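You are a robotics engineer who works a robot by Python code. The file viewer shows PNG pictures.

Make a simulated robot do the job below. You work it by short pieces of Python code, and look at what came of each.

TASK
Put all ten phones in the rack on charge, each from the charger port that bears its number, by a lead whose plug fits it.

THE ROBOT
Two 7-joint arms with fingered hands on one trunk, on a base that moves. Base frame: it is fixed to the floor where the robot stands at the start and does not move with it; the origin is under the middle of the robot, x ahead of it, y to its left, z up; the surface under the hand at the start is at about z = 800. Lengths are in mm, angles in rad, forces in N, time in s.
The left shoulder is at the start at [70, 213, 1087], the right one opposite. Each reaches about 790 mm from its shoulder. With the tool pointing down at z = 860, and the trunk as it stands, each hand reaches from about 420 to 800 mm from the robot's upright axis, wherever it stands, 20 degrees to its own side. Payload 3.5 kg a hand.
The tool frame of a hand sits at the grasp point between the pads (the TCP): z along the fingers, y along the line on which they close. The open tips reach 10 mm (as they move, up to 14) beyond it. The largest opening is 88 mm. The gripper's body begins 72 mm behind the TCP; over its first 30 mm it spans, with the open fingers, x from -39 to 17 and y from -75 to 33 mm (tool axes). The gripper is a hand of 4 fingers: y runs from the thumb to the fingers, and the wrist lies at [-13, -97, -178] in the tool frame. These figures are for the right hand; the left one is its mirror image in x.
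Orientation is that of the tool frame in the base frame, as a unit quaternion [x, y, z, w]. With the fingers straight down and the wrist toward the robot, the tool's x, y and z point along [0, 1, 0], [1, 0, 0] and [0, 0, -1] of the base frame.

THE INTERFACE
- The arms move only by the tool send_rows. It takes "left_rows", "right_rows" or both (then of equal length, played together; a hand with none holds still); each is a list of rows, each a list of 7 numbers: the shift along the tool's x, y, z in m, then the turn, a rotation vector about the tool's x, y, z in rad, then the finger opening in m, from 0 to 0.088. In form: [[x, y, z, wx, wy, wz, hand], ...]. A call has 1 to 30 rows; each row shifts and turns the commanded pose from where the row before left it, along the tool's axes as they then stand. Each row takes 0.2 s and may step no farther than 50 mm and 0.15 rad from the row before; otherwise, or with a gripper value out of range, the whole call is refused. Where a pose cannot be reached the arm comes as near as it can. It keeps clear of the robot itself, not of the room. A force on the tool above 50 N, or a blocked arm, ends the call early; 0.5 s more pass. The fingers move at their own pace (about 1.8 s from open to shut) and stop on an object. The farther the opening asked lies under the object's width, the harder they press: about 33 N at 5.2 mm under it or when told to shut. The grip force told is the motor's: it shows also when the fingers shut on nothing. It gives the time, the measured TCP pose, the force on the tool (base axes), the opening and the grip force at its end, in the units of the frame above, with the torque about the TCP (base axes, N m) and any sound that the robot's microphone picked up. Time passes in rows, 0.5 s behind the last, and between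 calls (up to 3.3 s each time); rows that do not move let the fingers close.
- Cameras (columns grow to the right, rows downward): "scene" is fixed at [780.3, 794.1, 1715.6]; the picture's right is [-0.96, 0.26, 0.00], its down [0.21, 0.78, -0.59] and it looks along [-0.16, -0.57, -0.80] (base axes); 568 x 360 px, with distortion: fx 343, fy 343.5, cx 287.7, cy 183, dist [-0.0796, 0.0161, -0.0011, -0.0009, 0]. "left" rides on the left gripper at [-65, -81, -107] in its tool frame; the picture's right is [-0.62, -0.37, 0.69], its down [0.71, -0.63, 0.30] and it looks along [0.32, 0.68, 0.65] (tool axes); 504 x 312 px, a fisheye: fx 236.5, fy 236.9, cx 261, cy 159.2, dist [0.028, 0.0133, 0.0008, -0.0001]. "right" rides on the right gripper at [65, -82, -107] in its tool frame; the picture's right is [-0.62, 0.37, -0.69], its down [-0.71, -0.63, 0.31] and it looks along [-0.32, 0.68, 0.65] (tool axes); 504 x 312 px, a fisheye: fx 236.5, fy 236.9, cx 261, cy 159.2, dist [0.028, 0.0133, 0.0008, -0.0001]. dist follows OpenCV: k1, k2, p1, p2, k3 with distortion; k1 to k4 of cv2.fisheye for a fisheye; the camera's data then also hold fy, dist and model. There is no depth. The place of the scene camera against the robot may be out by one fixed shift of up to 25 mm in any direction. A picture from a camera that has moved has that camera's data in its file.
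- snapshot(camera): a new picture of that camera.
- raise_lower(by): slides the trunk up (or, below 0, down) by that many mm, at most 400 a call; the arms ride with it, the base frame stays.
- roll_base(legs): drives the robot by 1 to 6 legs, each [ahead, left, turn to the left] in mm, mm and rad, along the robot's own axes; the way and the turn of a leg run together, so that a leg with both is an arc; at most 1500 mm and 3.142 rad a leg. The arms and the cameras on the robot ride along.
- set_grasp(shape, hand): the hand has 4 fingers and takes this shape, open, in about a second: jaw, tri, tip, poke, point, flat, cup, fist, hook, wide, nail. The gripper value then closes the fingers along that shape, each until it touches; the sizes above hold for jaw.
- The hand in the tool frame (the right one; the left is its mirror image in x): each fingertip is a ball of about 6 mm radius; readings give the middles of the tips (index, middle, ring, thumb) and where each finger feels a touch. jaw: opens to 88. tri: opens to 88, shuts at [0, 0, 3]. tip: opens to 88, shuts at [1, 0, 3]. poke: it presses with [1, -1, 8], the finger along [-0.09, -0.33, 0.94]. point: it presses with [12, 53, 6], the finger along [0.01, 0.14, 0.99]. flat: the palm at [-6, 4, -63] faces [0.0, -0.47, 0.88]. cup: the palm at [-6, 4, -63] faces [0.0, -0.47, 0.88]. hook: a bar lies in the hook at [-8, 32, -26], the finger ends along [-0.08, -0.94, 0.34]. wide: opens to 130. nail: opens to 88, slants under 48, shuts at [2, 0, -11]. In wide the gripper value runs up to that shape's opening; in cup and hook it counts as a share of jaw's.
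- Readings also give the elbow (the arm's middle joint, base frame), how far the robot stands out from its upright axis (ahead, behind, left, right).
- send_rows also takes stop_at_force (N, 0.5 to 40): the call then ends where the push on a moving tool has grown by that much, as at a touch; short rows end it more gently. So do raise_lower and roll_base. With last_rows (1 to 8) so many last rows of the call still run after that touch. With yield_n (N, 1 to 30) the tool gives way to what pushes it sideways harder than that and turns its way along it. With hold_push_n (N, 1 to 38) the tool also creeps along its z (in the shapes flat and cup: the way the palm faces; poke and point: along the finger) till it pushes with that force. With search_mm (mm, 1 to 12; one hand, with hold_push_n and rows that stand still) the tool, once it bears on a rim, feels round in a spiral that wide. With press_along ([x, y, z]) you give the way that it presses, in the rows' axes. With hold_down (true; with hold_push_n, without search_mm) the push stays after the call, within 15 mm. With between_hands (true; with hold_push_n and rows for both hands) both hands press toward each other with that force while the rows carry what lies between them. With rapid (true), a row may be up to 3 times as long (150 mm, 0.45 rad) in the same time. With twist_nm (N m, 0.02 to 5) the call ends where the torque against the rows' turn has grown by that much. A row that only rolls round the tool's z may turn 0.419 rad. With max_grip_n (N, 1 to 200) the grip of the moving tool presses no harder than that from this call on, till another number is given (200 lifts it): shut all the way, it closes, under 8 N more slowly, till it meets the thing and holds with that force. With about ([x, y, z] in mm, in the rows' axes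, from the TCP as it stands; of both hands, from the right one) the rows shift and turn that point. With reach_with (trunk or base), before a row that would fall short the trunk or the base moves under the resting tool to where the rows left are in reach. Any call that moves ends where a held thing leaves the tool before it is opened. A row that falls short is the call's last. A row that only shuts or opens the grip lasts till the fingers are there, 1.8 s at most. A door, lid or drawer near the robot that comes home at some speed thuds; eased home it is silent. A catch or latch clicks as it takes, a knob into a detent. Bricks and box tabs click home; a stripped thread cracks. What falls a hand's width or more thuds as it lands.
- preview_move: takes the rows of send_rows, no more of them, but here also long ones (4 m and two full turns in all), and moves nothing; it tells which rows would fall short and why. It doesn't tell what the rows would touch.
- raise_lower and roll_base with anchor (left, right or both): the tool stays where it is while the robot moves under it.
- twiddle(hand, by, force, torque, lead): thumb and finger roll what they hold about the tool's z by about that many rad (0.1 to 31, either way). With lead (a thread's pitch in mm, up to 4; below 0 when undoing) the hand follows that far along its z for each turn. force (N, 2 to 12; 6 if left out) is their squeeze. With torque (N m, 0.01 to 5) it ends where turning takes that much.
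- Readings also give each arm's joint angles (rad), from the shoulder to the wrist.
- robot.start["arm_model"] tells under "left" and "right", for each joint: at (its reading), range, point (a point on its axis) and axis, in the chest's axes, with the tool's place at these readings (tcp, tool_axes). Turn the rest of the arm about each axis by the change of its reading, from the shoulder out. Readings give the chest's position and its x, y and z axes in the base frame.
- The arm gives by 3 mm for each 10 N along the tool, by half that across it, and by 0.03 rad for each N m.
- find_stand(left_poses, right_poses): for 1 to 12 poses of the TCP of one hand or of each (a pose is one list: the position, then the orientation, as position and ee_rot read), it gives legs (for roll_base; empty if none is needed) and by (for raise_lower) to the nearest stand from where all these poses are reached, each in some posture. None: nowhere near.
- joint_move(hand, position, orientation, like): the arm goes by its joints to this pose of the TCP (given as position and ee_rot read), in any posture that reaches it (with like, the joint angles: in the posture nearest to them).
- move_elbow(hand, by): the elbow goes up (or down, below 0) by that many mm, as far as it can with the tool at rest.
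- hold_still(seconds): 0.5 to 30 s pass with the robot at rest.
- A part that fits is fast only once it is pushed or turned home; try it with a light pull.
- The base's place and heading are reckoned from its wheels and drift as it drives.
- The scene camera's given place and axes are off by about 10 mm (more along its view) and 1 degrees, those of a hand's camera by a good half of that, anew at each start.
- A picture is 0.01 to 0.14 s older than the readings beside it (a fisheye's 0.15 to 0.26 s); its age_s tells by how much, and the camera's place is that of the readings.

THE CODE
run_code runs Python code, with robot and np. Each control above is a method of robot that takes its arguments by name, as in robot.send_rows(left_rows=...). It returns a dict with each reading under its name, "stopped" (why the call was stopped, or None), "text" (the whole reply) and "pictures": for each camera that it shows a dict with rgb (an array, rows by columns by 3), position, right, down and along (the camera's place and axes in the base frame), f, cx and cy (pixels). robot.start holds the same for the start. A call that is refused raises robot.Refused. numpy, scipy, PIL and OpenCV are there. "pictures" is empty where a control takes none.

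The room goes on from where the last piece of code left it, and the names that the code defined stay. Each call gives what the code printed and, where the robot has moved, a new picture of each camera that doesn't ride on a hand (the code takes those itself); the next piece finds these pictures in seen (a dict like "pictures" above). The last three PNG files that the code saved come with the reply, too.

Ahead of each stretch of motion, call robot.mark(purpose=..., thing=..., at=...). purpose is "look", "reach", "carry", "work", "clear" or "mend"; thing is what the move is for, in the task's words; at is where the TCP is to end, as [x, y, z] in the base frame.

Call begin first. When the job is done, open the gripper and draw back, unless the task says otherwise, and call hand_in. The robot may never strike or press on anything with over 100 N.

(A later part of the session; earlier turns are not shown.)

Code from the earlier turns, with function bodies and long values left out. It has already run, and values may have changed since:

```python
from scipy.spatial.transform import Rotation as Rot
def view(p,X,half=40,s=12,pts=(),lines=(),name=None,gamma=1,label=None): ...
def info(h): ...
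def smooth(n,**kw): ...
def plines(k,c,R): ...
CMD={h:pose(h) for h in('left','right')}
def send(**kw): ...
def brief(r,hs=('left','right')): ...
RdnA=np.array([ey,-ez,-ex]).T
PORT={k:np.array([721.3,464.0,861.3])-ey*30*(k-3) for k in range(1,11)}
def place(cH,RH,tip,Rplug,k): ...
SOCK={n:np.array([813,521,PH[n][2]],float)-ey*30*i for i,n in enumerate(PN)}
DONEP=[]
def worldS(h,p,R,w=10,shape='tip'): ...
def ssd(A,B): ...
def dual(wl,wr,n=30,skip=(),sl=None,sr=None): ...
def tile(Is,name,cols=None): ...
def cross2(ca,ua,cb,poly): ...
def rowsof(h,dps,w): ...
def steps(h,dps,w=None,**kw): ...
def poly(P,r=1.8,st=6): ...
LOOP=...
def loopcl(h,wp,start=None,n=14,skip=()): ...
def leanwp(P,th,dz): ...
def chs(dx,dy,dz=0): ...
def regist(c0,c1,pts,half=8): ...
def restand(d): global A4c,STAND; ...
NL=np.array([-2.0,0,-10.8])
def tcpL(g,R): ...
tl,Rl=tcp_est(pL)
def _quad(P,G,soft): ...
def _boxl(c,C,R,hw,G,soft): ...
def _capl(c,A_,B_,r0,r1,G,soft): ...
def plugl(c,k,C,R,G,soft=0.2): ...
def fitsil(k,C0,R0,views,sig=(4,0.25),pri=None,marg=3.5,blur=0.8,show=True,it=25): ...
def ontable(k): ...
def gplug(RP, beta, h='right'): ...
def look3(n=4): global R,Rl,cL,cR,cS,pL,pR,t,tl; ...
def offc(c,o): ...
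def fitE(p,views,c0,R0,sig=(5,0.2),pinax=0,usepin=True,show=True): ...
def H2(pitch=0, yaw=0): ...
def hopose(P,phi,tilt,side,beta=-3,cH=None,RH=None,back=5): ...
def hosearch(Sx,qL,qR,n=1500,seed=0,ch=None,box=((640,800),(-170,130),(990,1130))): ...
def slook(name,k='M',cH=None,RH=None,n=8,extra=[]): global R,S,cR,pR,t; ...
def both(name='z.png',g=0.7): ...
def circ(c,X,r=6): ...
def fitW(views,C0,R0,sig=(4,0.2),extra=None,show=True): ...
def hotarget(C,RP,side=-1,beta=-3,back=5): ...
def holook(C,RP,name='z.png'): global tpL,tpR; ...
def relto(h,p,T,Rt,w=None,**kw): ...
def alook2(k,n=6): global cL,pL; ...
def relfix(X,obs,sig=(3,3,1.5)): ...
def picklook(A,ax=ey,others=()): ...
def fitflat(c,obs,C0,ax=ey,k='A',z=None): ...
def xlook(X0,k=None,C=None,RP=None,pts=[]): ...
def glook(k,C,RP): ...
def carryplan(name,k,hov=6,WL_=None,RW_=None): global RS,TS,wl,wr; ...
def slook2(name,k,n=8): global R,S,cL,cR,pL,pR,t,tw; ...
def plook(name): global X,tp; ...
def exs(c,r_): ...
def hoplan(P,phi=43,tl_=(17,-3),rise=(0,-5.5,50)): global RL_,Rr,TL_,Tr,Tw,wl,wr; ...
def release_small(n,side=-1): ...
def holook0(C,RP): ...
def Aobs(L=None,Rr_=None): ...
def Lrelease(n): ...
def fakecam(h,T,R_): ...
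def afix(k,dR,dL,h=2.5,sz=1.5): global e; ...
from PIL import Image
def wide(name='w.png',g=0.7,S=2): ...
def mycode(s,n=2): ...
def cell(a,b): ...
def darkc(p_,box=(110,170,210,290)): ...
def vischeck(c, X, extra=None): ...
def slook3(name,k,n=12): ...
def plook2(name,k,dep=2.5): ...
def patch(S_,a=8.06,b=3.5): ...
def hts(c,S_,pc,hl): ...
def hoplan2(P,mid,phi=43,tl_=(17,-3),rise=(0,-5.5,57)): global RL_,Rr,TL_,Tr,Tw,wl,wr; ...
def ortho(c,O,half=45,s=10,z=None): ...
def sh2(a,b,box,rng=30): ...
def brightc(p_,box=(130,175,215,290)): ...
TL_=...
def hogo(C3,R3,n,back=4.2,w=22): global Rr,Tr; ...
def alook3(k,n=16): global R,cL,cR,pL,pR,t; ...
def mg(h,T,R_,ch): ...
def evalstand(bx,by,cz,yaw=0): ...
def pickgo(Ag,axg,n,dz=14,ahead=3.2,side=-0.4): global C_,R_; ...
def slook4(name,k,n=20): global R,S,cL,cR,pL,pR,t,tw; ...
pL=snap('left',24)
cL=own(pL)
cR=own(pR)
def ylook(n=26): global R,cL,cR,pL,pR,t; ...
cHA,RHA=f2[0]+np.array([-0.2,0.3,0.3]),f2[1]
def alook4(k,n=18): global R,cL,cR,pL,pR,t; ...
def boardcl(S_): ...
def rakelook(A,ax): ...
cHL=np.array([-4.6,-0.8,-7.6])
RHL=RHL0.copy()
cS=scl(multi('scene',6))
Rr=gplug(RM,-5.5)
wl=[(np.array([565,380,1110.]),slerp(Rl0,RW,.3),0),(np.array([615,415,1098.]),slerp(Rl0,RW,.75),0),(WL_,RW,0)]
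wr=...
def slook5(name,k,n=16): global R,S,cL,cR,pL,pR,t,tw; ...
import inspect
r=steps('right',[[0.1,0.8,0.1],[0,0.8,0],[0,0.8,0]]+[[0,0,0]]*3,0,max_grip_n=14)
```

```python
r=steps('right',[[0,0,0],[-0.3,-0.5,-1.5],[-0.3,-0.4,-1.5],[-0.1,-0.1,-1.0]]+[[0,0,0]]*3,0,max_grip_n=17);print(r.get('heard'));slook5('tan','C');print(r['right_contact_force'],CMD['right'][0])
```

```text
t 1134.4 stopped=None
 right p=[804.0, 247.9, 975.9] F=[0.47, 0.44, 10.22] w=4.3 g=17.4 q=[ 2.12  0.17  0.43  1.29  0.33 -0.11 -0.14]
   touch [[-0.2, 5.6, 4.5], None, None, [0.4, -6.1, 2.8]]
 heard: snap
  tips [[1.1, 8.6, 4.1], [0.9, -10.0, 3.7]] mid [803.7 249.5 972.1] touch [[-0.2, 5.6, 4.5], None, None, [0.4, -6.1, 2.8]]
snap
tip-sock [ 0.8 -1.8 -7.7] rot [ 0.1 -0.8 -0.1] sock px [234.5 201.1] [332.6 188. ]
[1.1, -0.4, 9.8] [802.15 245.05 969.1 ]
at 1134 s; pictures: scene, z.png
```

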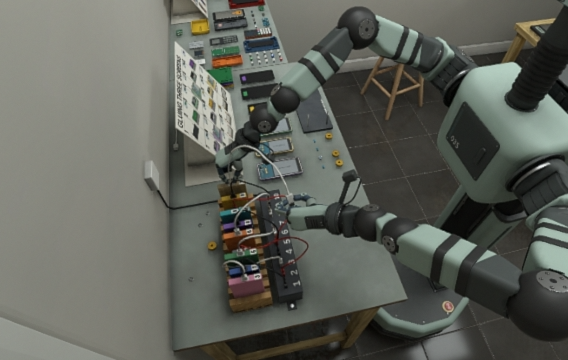

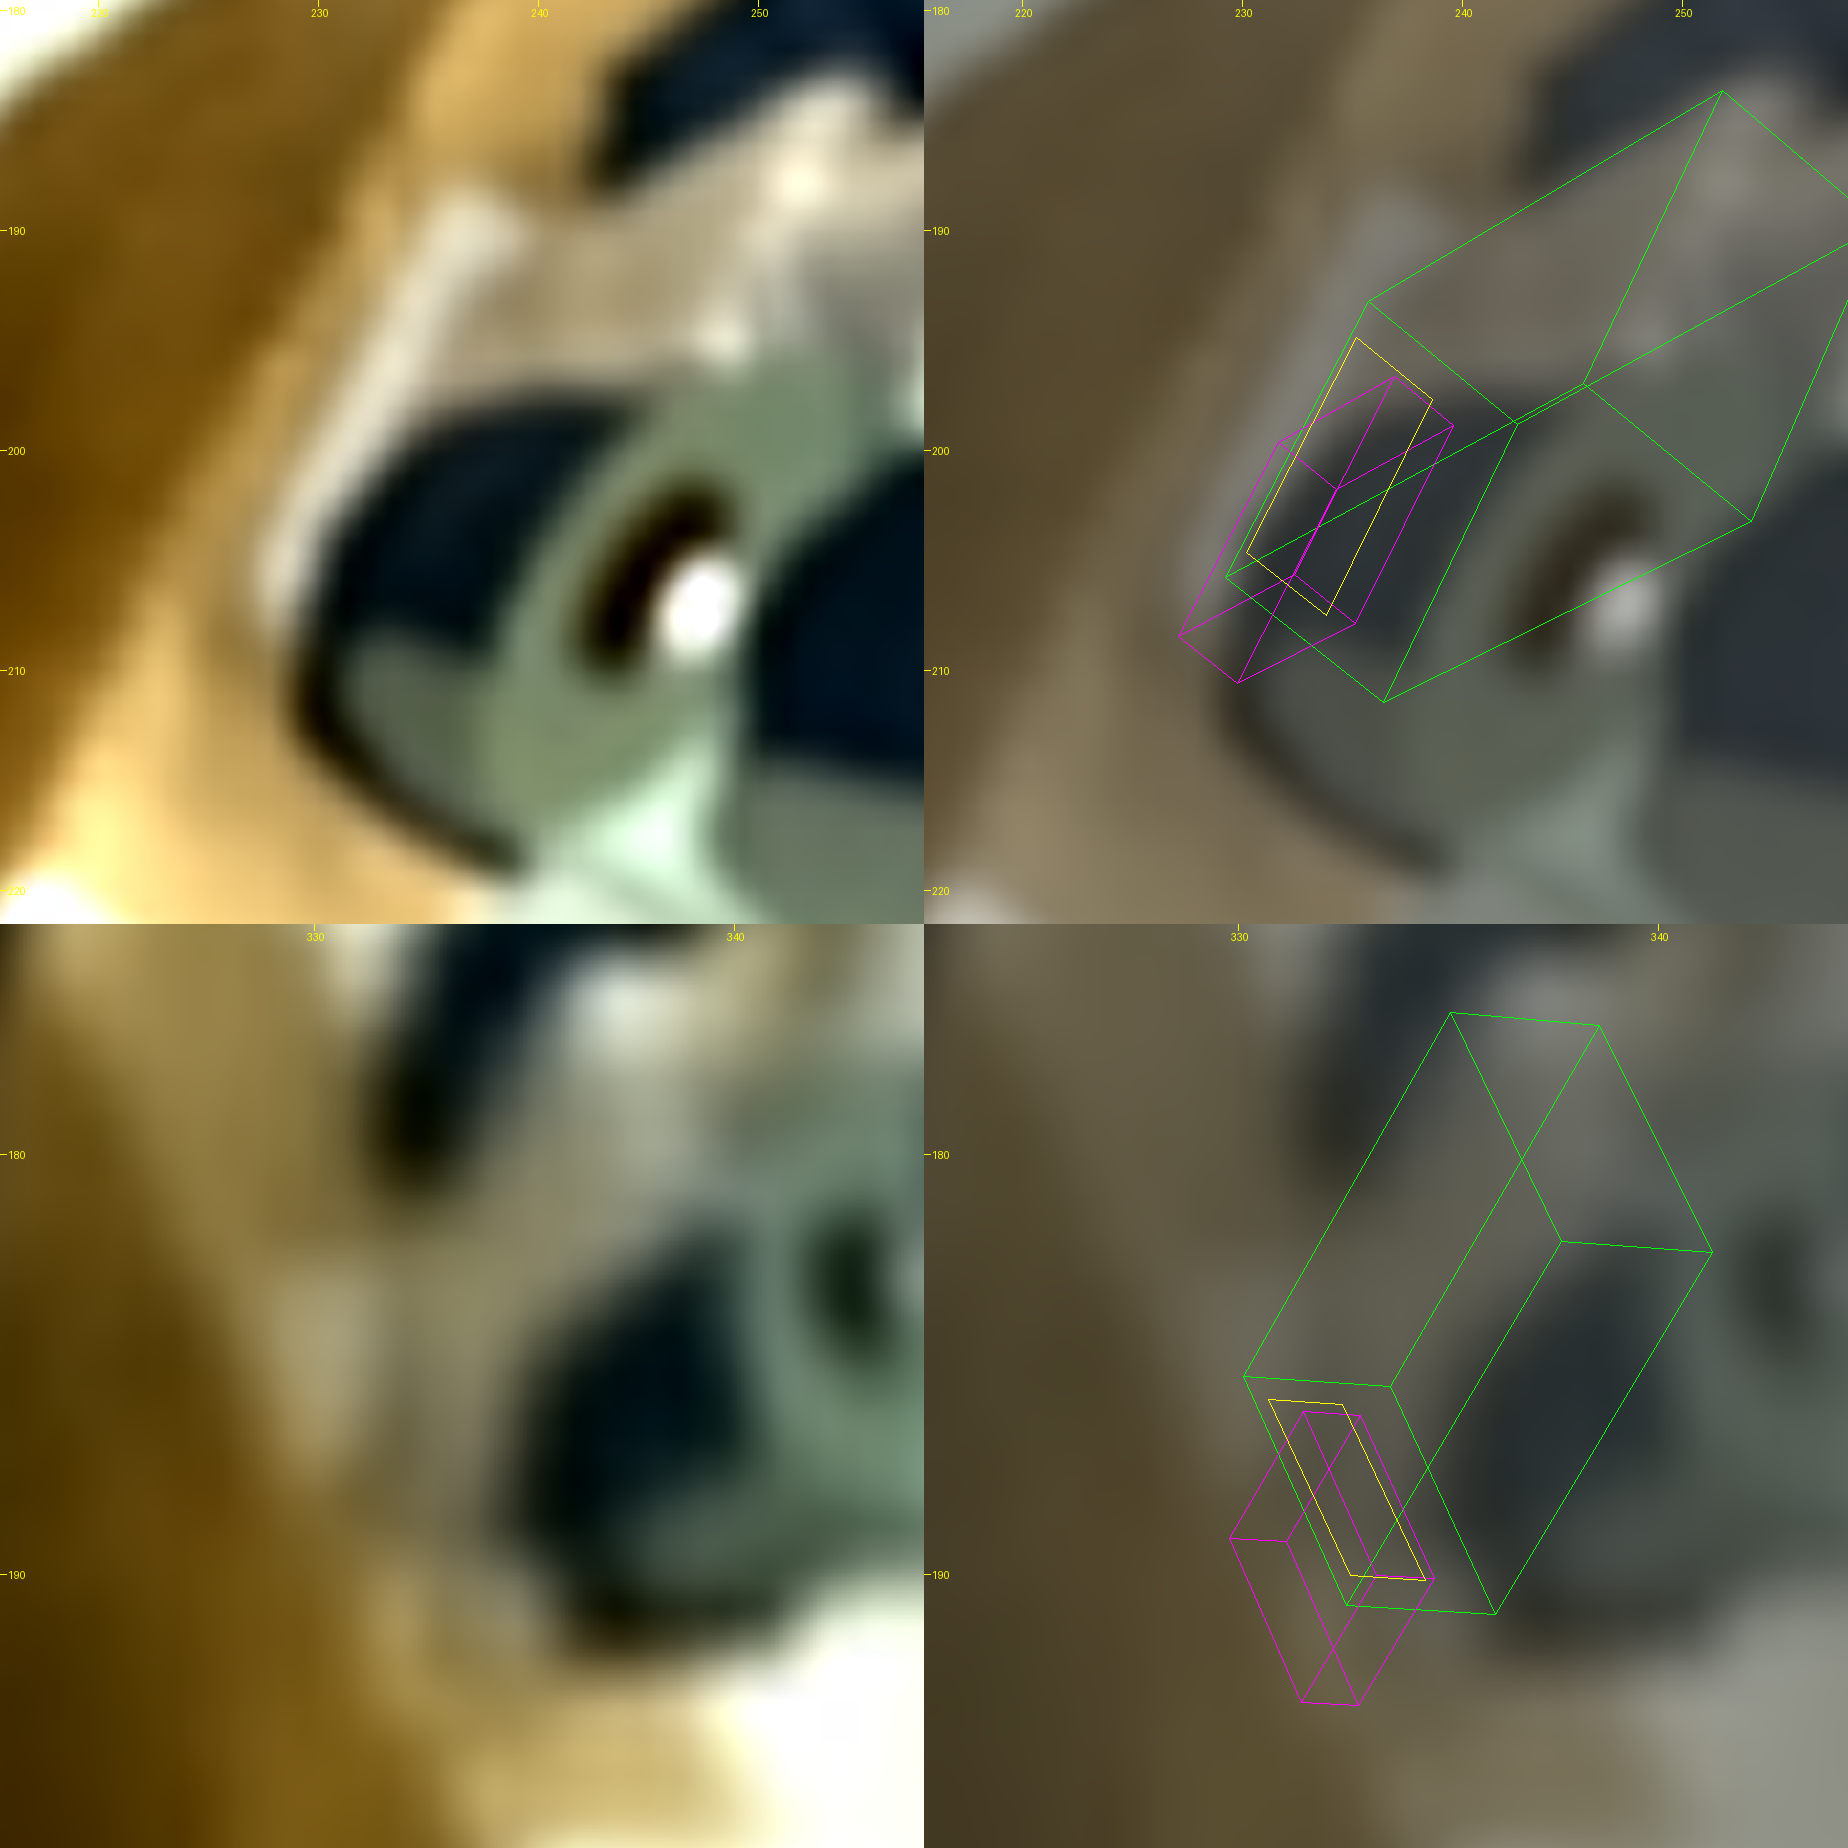

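```python
DONEP.append('tan')
look3(10)
tile([view(cL,(265,197),30,15,gamma=0.8,lines=plines('A',tl+Rl@cHL,Rl@RHL)),view(cL,(265,197),30,15,gamma=0.8),view(cS,(262,180),45,10,gamma=0.9),view(cL,(345,130),75,6,gamma=1.0)],'z.png',2)
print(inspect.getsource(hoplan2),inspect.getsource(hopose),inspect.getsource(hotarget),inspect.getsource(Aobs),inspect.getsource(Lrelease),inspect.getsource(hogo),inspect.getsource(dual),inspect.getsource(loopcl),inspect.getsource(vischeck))
print(LOOP,PORT,SOCK)
```

```text
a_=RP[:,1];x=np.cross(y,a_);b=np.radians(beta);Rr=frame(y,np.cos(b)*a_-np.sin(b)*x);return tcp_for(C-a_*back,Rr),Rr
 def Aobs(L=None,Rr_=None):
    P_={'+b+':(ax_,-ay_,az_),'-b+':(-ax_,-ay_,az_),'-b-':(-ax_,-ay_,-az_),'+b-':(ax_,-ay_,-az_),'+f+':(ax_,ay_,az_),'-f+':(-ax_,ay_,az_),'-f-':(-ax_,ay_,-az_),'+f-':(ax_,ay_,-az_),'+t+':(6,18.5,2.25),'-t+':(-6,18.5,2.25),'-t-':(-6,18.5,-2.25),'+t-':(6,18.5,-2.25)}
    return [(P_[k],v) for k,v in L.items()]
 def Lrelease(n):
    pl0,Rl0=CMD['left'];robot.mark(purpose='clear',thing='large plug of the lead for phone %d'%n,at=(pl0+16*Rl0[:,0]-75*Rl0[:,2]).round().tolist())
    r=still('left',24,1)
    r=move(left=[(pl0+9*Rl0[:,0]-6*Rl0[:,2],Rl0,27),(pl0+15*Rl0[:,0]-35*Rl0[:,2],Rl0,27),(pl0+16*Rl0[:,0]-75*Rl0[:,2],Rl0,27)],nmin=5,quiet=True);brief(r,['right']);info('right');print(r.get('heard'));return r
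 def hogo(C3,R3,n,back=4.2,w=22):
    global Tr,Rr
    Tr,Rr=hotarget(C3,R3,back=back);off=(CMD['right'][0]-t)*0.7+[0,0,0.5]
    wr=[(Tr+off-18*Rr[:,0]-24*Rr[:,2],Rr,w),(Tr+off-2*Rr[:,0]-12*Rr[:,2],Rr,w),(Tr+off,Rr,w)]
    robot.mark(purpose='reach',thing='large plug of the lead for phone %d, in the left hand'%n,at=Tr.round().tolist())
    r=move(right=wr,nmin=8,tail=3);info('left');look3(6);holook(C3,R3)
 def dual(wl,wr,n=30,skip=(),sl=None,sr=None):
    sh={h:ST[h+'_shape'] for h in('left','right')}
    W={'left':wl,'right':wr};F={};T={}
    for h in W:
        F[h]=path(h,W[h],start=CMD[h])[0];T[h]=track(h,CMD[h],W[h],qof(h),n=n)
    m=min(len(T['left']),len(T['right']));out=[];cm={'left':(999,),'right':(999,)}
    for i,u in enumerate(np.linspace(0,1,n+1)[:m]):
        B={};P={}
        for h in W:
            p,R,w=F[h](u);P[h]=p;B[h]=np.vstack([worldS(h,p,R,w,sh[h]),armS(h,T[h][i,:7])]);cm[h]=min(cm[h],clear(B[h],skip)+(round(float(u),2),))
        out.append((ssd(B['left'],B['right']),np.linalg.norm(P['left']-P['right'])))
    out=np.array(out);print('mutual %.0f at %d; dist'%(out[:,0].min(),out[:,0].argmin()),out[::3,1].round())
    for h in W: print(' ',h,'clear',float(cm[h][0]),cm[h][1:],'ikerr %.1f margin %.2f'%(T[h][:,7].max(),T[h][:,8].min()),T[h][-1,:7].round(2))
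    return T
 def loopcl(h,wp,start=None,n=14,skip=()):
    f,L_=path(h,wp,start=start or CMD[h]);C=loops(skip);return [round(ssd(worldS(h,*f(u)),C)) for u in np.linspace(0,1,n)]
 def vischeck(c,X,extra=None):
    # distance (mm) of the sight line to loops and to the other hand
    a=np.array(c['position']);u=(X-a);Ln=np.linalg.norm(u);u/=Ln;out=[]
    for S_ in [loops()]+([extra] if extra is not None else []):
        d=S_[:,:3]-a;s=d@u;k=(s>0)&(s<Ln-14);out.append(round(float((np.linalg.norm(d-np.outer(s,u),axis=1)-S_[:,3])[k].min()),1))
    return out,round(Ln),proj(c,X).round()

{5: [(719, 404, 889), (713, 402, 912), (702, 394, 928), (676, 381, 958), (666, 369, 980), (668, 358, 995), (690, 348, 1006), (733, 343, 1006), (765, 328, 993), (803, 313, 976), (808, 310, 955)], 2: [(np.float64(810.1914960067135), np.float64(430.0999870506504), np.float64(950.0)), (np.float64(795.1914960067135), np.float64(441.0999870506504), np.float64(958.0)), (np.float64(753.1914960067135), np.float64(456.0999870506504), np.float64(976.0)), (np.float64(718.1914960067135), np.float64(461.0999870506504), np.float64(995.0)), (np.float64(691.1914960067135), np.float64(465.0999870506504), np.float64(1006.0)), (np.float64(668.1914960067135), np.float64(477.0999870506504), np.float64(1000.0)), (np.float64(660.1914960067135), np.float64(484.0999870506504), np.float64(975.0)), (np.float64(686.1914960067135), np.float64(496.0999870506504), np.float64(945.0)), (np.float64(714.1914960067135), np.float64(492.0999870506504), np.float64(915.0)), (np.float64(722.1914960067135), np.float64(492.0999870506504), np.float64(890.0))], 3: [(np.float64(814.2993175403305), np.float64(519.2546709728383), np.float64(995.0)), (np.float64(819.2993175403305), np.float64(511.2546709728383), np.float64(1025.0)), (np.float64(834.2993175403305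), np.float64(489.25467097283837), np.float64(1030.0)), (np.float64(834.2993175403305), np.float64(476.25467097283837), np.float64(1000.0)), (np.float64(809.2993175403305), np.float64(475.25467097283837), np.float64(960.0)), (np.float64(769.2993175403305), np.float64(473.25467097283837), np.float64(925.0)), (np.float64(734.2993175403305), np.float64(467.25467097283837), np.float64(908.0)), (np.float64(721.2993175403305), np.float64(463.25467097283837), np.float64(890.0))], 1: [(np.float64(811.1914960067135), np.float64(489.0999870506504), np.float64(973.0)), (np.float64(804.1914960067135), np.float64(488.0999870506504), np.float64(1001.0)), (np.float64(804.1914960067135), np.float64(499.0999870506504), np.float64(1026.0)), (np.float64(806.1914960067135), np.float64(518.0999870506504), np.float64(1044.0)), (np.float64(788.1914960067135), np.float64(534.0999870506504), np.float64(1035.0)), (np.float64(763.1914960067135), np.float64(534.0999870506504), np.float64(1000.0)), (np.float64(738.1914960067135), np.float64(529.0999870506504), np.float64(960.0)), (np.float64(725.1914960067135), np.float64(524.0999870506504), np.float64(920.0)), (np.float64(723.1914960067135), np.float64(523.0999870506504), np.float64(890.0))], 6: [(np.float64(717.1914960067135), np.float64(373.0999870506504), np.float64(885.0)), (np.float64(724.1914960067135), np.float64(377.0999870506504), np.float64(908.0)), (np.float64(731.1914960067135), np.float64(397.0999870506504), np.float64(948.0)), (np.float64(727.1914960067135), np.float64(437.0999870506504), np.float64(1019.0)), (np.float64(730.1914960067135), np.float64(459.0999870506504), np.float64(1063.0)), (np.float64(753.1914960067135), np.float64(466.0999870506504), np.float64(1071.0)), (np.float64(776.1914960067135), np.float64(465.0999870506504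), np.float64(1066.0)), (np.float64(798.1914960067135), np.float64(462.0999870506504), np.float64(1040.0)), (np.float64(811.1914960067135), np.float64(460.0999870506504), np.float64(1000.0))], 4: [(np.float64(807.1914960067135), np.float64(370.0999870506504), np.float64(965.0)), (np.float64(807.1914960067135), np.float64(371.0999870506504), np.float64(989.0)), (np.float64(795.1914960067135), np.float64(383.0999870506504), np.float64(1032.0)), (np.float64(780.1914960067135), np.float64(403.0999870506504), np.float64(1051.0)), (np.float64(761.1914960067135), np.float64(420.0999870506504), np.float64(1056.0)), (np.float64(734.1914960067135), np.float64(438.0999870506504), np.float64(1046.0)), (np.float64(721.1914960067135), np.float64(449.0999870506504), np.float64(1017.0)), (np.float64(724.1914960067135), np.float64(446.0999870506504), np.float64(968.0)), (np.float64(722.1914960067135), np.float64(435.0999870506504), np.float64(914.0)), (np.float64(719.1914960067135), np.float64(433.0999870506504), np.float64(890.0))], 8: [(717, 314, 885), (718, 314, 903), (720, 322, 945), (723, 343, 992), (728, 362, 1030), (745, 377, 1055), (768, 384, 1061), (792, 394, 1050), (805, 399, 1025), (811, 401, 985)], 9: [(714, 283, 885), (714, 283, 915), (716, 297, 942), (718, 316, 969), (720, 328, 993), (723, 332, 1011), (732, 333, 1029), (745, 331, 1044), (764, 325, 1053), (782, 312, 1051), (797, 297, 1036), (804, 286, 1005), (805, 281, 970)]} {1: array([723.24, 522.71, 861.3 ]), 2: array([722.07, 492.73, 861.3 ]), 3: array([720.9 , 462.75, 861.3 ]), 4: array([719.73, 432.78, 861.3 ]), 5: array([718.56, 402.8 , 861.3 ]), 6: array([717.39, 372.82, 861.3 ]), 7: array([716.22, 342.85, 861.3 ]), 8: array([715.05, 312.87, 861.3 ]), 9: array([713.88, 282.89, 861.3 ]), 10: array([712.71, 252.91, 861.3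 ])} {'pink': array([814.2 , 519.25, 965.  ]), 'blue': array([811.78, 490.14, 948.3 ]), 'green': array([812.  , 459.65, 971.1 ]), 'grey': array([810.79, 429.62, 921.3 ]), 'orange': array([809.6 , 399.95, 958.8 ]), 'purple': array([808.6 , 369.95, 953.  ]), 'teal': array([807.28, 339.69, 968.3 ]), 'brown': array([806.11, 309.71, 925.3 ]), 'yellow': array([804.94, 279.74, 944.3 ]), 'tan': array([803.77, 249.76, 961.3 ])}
at 1134 s; pictures: z.png
```

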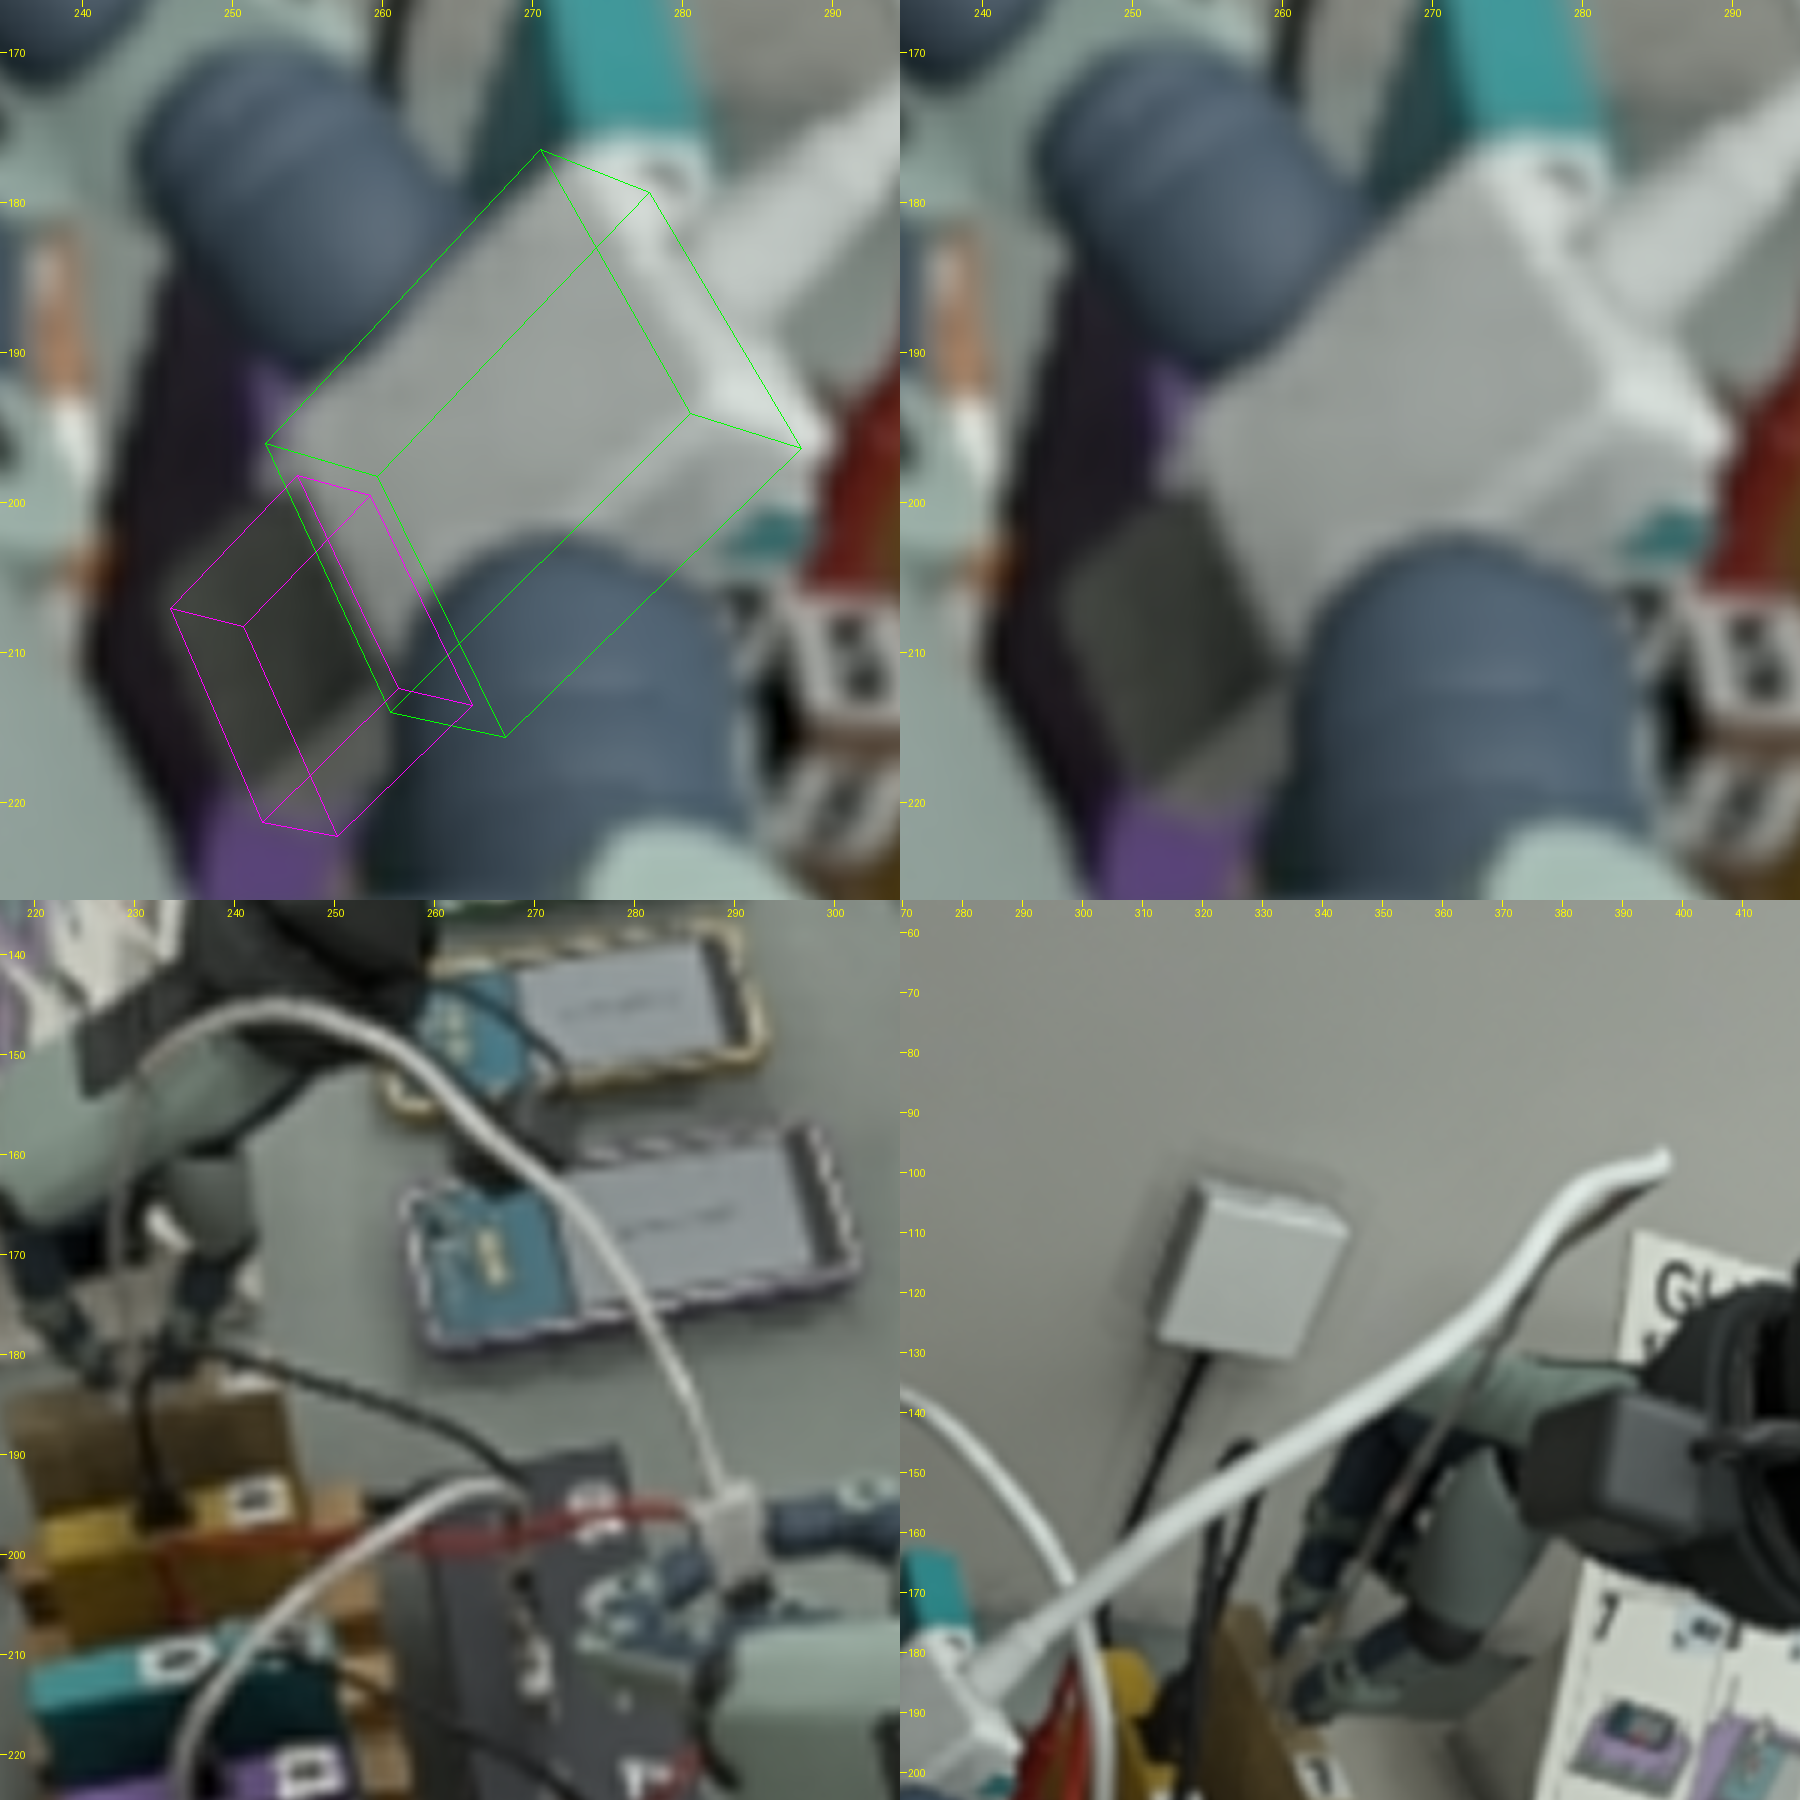

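```python
cHL2,RHL2=fitE(pL,[(cL,0.3,Aobs({'+b+':(272.5,176.5),'-b+':(282,193.5),'-b-':(289.7,196),'+f+':(252.7,195),'+t+':(245.3,206.3),'-t+':(251.3,219.8),'-t-':(256.5,221.3)}))],cHL,RHL)
print(np.degrees(Rot.from_matrix(RHL.T@RHL2).as_rotvec()))
s7=[(288.7,193),(286,185),(281.5,176),(276,167),(270,161.5),(264,157),(257,150.5),(250,147),(243,145.7),(236,147.5),(231,151),(229,158),(228.3,168),(228.5,176)]
C7=[]
for u in [(300,172),(322,153),(345,139),(365,125),(375,112),(385,101),(396,98),(385,107),(370,123),(360,140),(349,160)]:
    d,X_=cross2(cL,u,cS,s7);print(u,round(d,1),X_.round());C7.append(X_)
SR=worldS('right',*CMD['right'],10);print(SR[SR[:,2]>1040].round())
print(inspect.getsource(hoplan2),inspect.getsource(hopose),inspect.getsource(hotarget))
```

```text
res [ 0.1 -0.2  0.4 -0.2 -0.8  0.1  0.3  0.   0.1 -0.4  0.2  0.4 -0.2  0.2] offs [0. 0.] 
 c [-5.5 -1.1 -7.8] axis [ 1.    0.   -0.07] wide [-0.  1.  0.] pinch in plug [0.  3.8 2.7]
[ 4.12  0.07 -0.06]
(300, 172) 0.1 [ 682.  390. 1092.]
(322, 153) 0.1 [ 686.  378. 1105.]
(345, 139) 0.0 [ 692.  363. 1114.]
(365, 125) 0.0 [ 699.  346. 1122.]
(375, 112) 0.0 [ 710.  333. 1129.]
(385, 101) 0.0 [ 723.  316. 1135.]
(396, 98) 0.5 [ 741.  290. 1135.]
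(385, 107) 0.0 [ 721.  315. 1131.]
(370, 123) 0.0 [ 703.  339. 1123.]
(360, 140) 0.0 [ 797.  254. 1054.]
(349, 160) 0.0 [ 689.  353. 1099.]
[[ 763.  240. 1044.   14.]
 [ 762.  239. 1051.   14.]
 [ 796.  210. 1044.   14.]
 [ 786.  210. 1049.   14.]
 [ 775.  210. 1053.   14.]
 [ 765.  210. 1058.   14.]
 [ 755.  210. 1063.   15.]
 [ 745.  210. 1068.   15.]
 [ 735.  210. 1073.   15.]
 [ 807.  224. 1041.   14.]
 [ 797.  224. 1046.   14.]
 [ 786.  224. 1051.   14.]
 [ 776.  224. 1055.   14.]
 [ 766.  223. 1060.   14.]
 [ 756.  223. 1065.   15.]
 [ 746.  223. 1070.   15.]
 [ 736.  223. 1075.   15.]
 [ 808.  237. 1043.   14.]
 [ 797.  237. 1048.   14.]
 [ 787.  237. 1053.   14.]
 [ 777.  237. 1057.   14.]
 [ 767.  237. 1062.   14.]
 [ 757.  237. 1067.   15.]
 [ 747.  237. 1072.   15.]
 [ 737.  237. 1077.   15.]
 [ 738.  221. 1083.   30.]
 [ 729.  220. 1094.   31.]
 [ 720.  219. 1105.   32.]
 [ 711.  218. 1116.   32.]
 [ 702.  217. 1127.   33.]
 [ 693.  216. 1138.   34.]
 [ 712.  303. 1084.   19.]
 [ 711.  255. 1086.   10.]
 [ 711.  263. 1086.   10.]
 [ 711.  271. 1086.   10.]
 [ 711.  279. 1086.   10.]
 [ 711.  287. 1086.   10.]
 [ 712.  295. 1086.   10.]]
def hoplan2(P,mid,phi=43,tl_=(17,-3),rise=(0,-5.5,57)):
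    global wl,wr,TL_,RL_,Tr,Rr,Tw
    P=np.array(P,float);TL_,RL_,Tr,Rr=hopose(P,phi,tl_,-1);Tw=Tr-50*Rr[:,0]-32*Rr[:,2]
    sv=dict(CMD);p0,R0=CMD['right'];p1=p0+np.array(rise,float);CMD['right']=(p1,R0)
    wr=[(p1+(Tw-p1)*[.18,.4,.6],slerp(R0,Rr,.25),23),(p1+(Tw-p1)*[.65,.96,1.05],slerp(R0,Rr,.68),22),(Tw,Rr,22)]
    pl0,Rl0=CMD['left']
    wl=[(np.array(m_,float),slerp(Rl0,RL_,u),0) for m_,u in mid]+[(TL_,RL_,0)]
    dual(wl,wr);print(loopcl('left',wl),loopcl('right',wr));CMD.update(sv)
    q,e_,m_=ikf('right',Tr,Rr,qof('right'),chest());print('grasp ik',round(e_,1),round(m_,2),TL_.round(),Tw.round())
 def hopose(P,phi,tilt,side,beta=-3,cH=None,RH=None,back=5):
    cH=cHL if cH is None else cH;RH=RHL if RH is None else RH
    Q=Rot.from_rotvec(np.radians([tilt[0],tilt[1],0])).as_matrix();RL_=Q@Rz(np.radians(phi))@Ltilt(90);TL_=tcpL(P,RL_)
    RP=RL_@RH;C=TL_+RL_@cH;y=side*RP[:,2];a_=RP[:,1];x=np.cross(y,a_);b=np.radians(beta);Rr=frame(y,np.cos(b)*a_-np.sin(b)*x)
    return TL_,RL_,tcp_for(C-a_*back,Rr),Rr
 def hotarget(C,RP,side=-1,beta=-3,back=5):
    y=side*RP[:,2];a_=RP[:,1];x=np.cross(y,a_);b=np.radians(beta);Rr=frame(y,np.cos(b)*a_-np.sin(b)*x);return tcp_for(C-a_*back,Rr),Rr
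at 1134 s; pictures: none, as the robot has not moved
```

```python
cHL,RHL=cHL2,RHL2
from PIL import ImageDraw
def plot3(Ss,extra=[],name='p.png',box=((560,860),(160,520),(840,1160)),sc=2.6):
    ims=[]
    cols={1:(0,0,255),2:(200,0,0),3:(150,150,150),4:(60,60,60),5:(255,0,0),6:(0,160,0),7:(200,120,0),8:(255,140,0),9:(0,0,0),10:(0,160,160)}
    for (i,j,fi) in ((1,0,-1),(1,2,-1),(0,2,1)):
        W_=int((box[i][1]-box[i][0])*sc);H_=int((box[j][1]-box[j][0])*sc);im=Image.new('RGB',(W_,H_),(255,255,255));d=ImageDraw.Draw(im,'RGBA')
        f=lambda p:(((box[i][1]-p[i]) if fi<0 else (p[i]-box[i][0]))*sc,(box[j][1]-p[j])*sc)
        for a in range(int(np.ceil(box[i][0]/50)*50),box[i][1],50):
            p=[0,0,0];p[i]=a;x=f(p)[0];d.line([(x,0),(x,H_)],fill=(220,220,220));d.text((x+2,2),'xyz'[i]+str(a),fill=(0,0,0))
        for a in range(int(np.ceil(box[j][0]/50)*50),box[j][1],50):
            p=[0,0,0];p[j]=a;y=f(p)[1];d.line([(0,y),(W_,y)],fill=(220,220,220));d.text((2,y+2),'xyz'[j]+str(a),fill=(0,0,0))
        for S_,c in Ss:
            for s in S_:
                x,y=f(s);r_=s[3]*sc;d.ellipse([x-r_,y-r_,x+r_,y+r_],fill=c+(30,),outline=c+(90,))
        for k,v in LOOP.items():
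            d.line([f(np.array(p,float)) for p in v],fill=cols[k],width=5);d.text(f(np.array(v[len(v)//2],float)),str(k),fill=(255,0,255))
        for k,p in PORT.items():
            x,y=f(p);d.ellipse([x-4,y-4,x+4,y+4],fill=(0,0,0));d.text((x+5,y),str(k),fill=(0,0,0))
        for k,p in SOCK.items():
            x,y=f(p);d.ellipse([x-4,y-4,x+4,y+4],fill=(0,120,0));d.text((x+5,y),k,fill=(0,120,0))
        for v,c in extra: d.line([f(np.array(p,float)) for p in v],fill=c,width=4)
        ims.append(im)
    W_=ims[1].width+ims[2].width;H_=ims[0].height+ims[1].height;o=Image.new('RGB',(W_,H_),(255,255,255));o.paste(ims[0],(0,0));o.paste(ims[1],(0,ims[0].height));o.paste(ims[2],(ims[1].width,ims[0].height));o.save(name)
Th,Rh=place(cHA,RHA,PORT[7]+[0,0,7],RdnA,'A');print(Th,Rh,cHA)
SR=worldS('right',Th,Rh,3);print({k:round(ssd(SR,poly(v))) for k,v in LOOP.items()})
plot3([(SR,(0,0,255))])
```

```text
[716.6  342.31 893.98] [[ 0.53  0.84  0.11]
 [ 0.85 -0.53 -0.  ]
 [ 0.05  0.09 -0.99]] [-0.12 -1.26  7.1 ]
{5: -10, 2: 8, 3: 96, 1: 96, 6: 20, 4: 35, 8: -8, 9: -10}
at 1134 s; pictures: p.png
```

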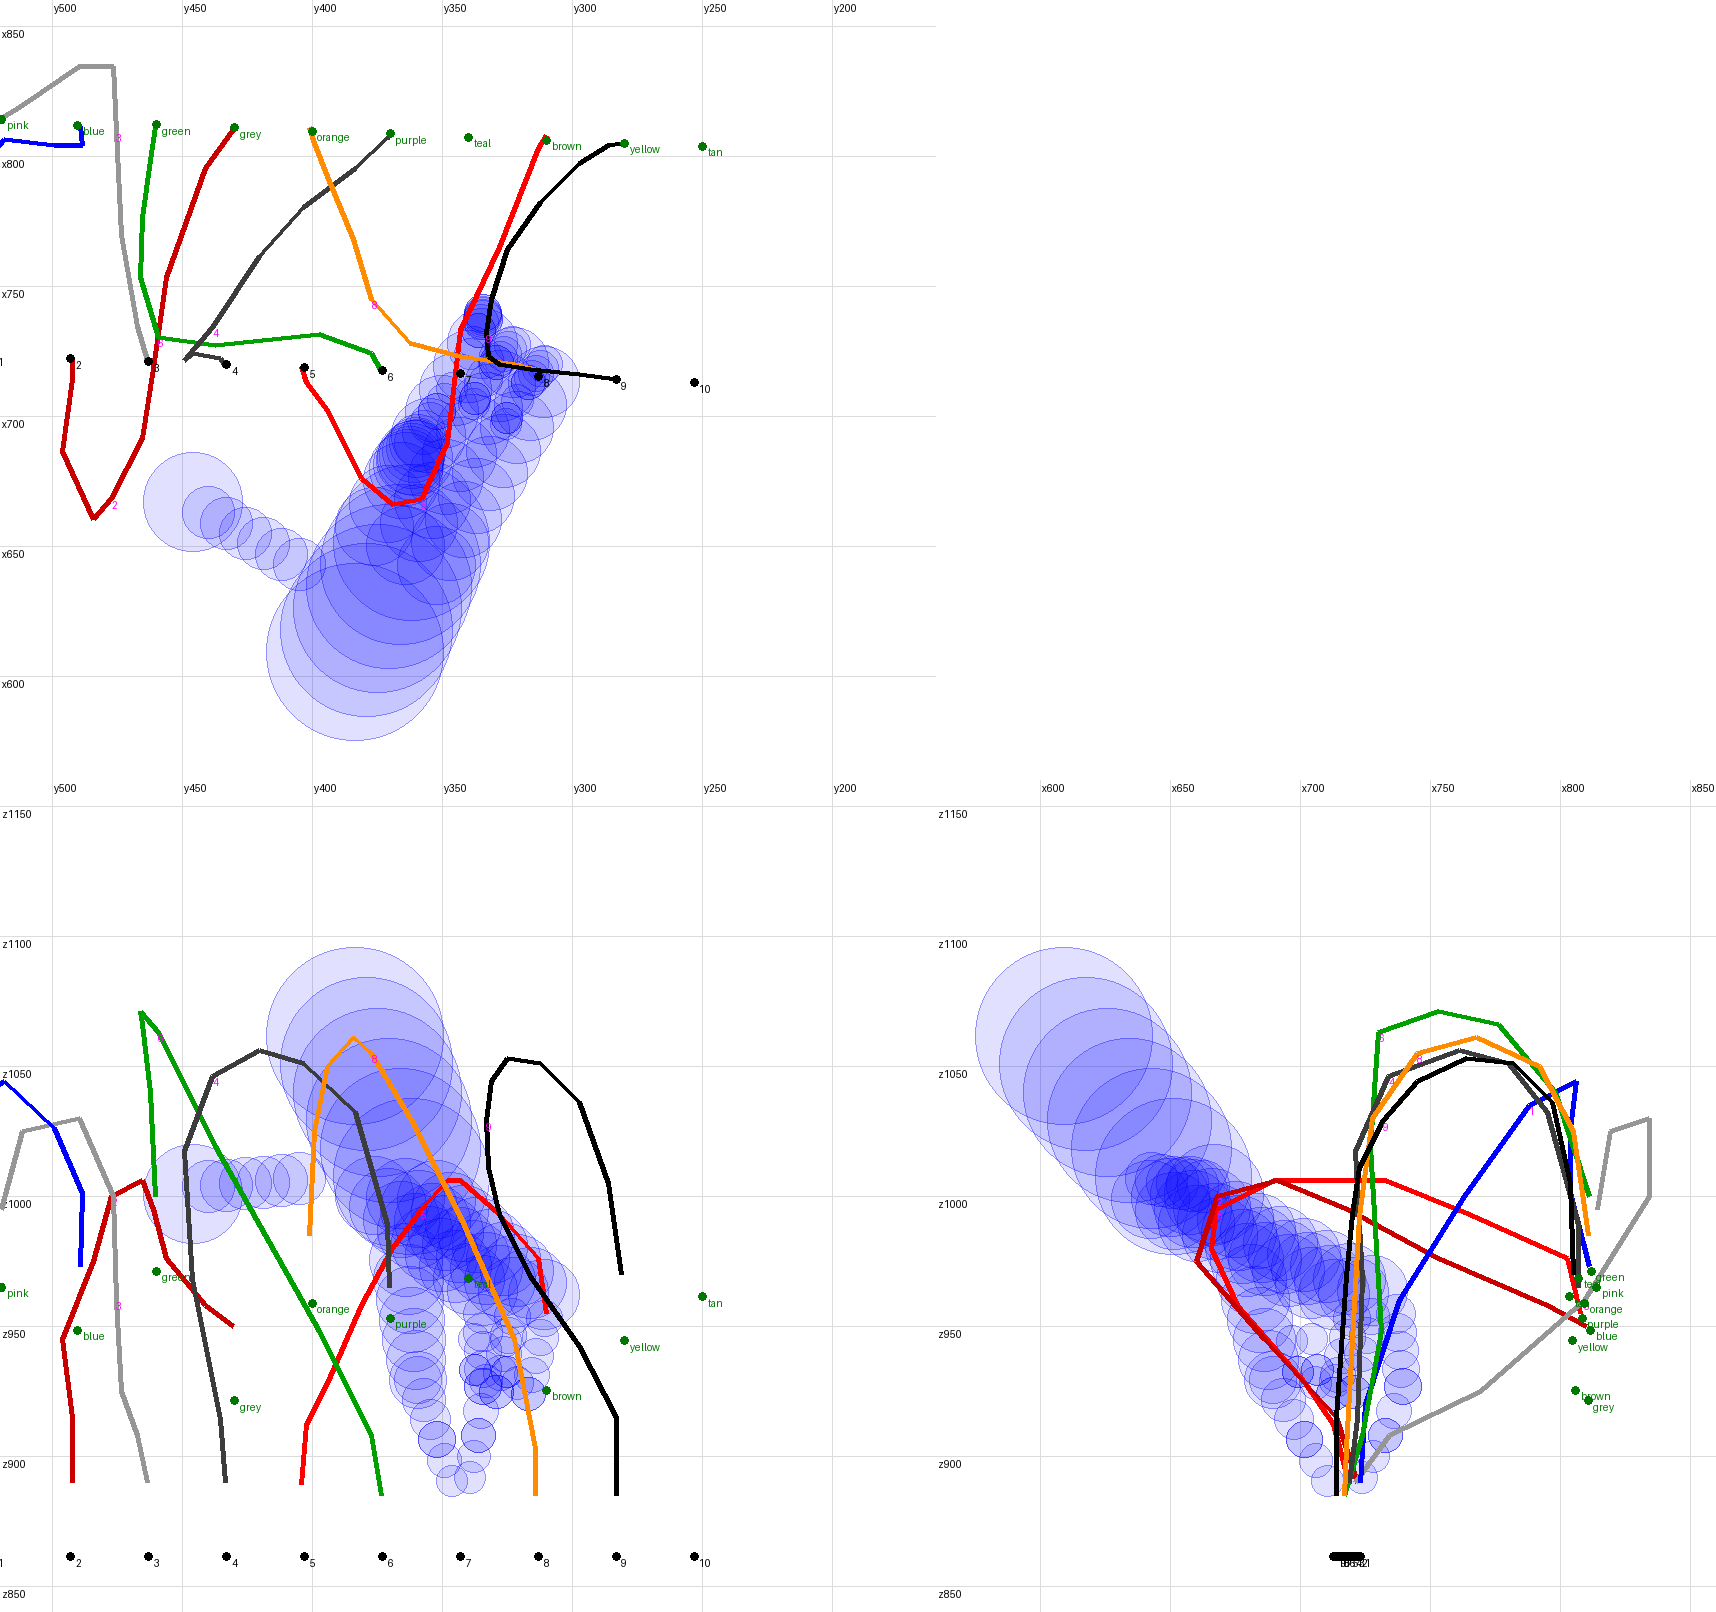

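```python
sv0=dict(CMD);pl0,Rl0=CMD['left'];print(pl0,pl0+Rl0@NL);CMD['left']=(pl0+[10,4,36],Rl0)
hoplan2((722,185,1097),[((690,375,1116),.1),((697,330,1124),.45),((712,245,1114),.82)],phi=45,tl_=(13,-3),rise=(1.2,-9,36))
print([w[0].round() for w in wr],[w[0].round() for w in wl],Rr,TL_)
CMD.update(sv0)
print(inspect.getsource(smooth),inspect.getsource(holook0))
```

```text
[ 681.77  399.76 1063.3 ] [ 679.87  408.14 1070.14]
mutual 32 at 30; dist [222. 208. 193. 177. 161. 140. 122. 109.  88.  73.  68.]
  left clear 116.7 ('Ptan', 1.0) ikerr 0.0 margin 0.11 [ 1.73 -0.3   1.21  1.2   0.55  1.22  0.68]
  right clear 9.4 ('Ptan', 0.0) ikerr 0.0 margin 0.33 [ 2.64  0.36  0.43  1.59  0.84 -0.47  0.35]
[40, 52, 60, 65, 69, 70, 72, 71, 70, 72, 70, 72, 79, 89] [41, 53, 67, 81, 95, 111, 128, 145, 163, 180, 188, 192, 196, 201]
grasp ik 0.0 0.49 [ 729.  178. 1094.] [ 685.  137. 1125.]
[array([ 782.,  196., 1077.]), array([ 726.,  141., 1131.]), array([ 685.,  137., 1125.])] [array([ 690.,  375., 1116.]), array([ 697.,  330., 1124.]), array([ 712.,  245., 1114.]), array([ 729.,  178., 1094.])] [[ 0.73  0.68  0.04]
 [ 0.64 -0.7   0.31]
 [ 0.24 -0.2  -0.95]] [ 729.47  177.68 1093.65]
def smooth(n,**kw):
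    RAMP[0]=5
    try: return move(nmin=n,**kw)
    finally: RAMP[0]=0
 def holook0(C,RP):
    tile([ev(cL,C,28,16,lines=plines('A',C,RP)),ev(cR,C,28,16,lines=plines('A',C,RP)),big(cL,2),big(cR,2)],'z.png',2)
at 1134 s; pictures: none, as the robot has not moved
```

```python
robot.mark(purpose='clear',thing='small plug in phone 7',at=(CMD['right'][0]+[1.2,-9,36]).round().tolist())
rr=rowsof('right',[[0.8,1.0,5]],0)+rowsof('right',[[0.4,0.4,3],[0.3,0,2.5],[0.2,0,3]],20)+rowsof('right',[[0,-2.4,9],[-0.5,-8,13.5]],23)
lr=rowsof('left',[np.array([10,4,36.])*u for u in (.06,.14,.2,.2,.2,.2)],0)
r=send(left_rows=lr,right_rows=rr);brief(r,['right','left']);print(r.get('heard'))
look3(4);cR_y=cR
if not r['stopped'] and np.linalg.norm(r['right_contact_force'])<2.5:
    robot.mark(purpose='carry',thing='large plug of the lead for phone 7, to the right hand',at=TL_.round().tolist())
    r=smooth(16,left=wl,right=wr,tail=3);print(r.get('heard'));info('left')
look3(8);CA=tl+Rl@cHL;RA=Rl@RHL
holook0(CA,RA)
```

```text
t 1136.1 stopped=None
 right p=[804.2, 235.1, 1005.1] F=[-0.3, 0.2, -0.2] w=26.4 g=0.0 q=[ 2.19  0.19  0.43  1.3   0.34 -0.18 -0.15]
 left p=[692.7, 404.0, 1101.1] F=[-0.1, 0.4, -0.3] w=11.1 g=7.1 q=[2.13 0.66 0.97 1.97 0.21 0.4  0.23]
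   touch [[-1.4, 7.1, -7.9], None, None, [-1.4, -8.4, -11.6]]
None
t 1140.7 stopped=None
 left p=[729.1, 177.4, 1096.2] F=[-0.15, -0.31, -0.11] w=10.9 g=6.6 q=[ 1.75 -0.29  1.21  1.23  0.57  1.23  0.7 ]
   touch [[-0.6, 6.5, -9.3], None, None, [-0.8, -8.6, -9.5]]
 right p=[685.4, 137.4, 1126.2] F=[-0.08, 0.02, -0.04] w=22.6 g=0.0 q=[ 2.66  0.35  0.42  1.61  0.83 -0.47  0.37]
  err left [-0.4 -0.3  2.5] [ 0.4 -0.3 -0.5]
  err right [0.6 0.5 1. ] [-0.1  0.1 -0.1]
None
  tips [[-1.8, 11.2, -9.8], [-3.1, -13.0, -10.9]] mid [ 721.3  183.7 1099.8] touch [[-0.6, 6.5, -9.3], None, None, [-0.8, -8.6, -9.5]]
at 1141 s; pictures: scene, z.png
```

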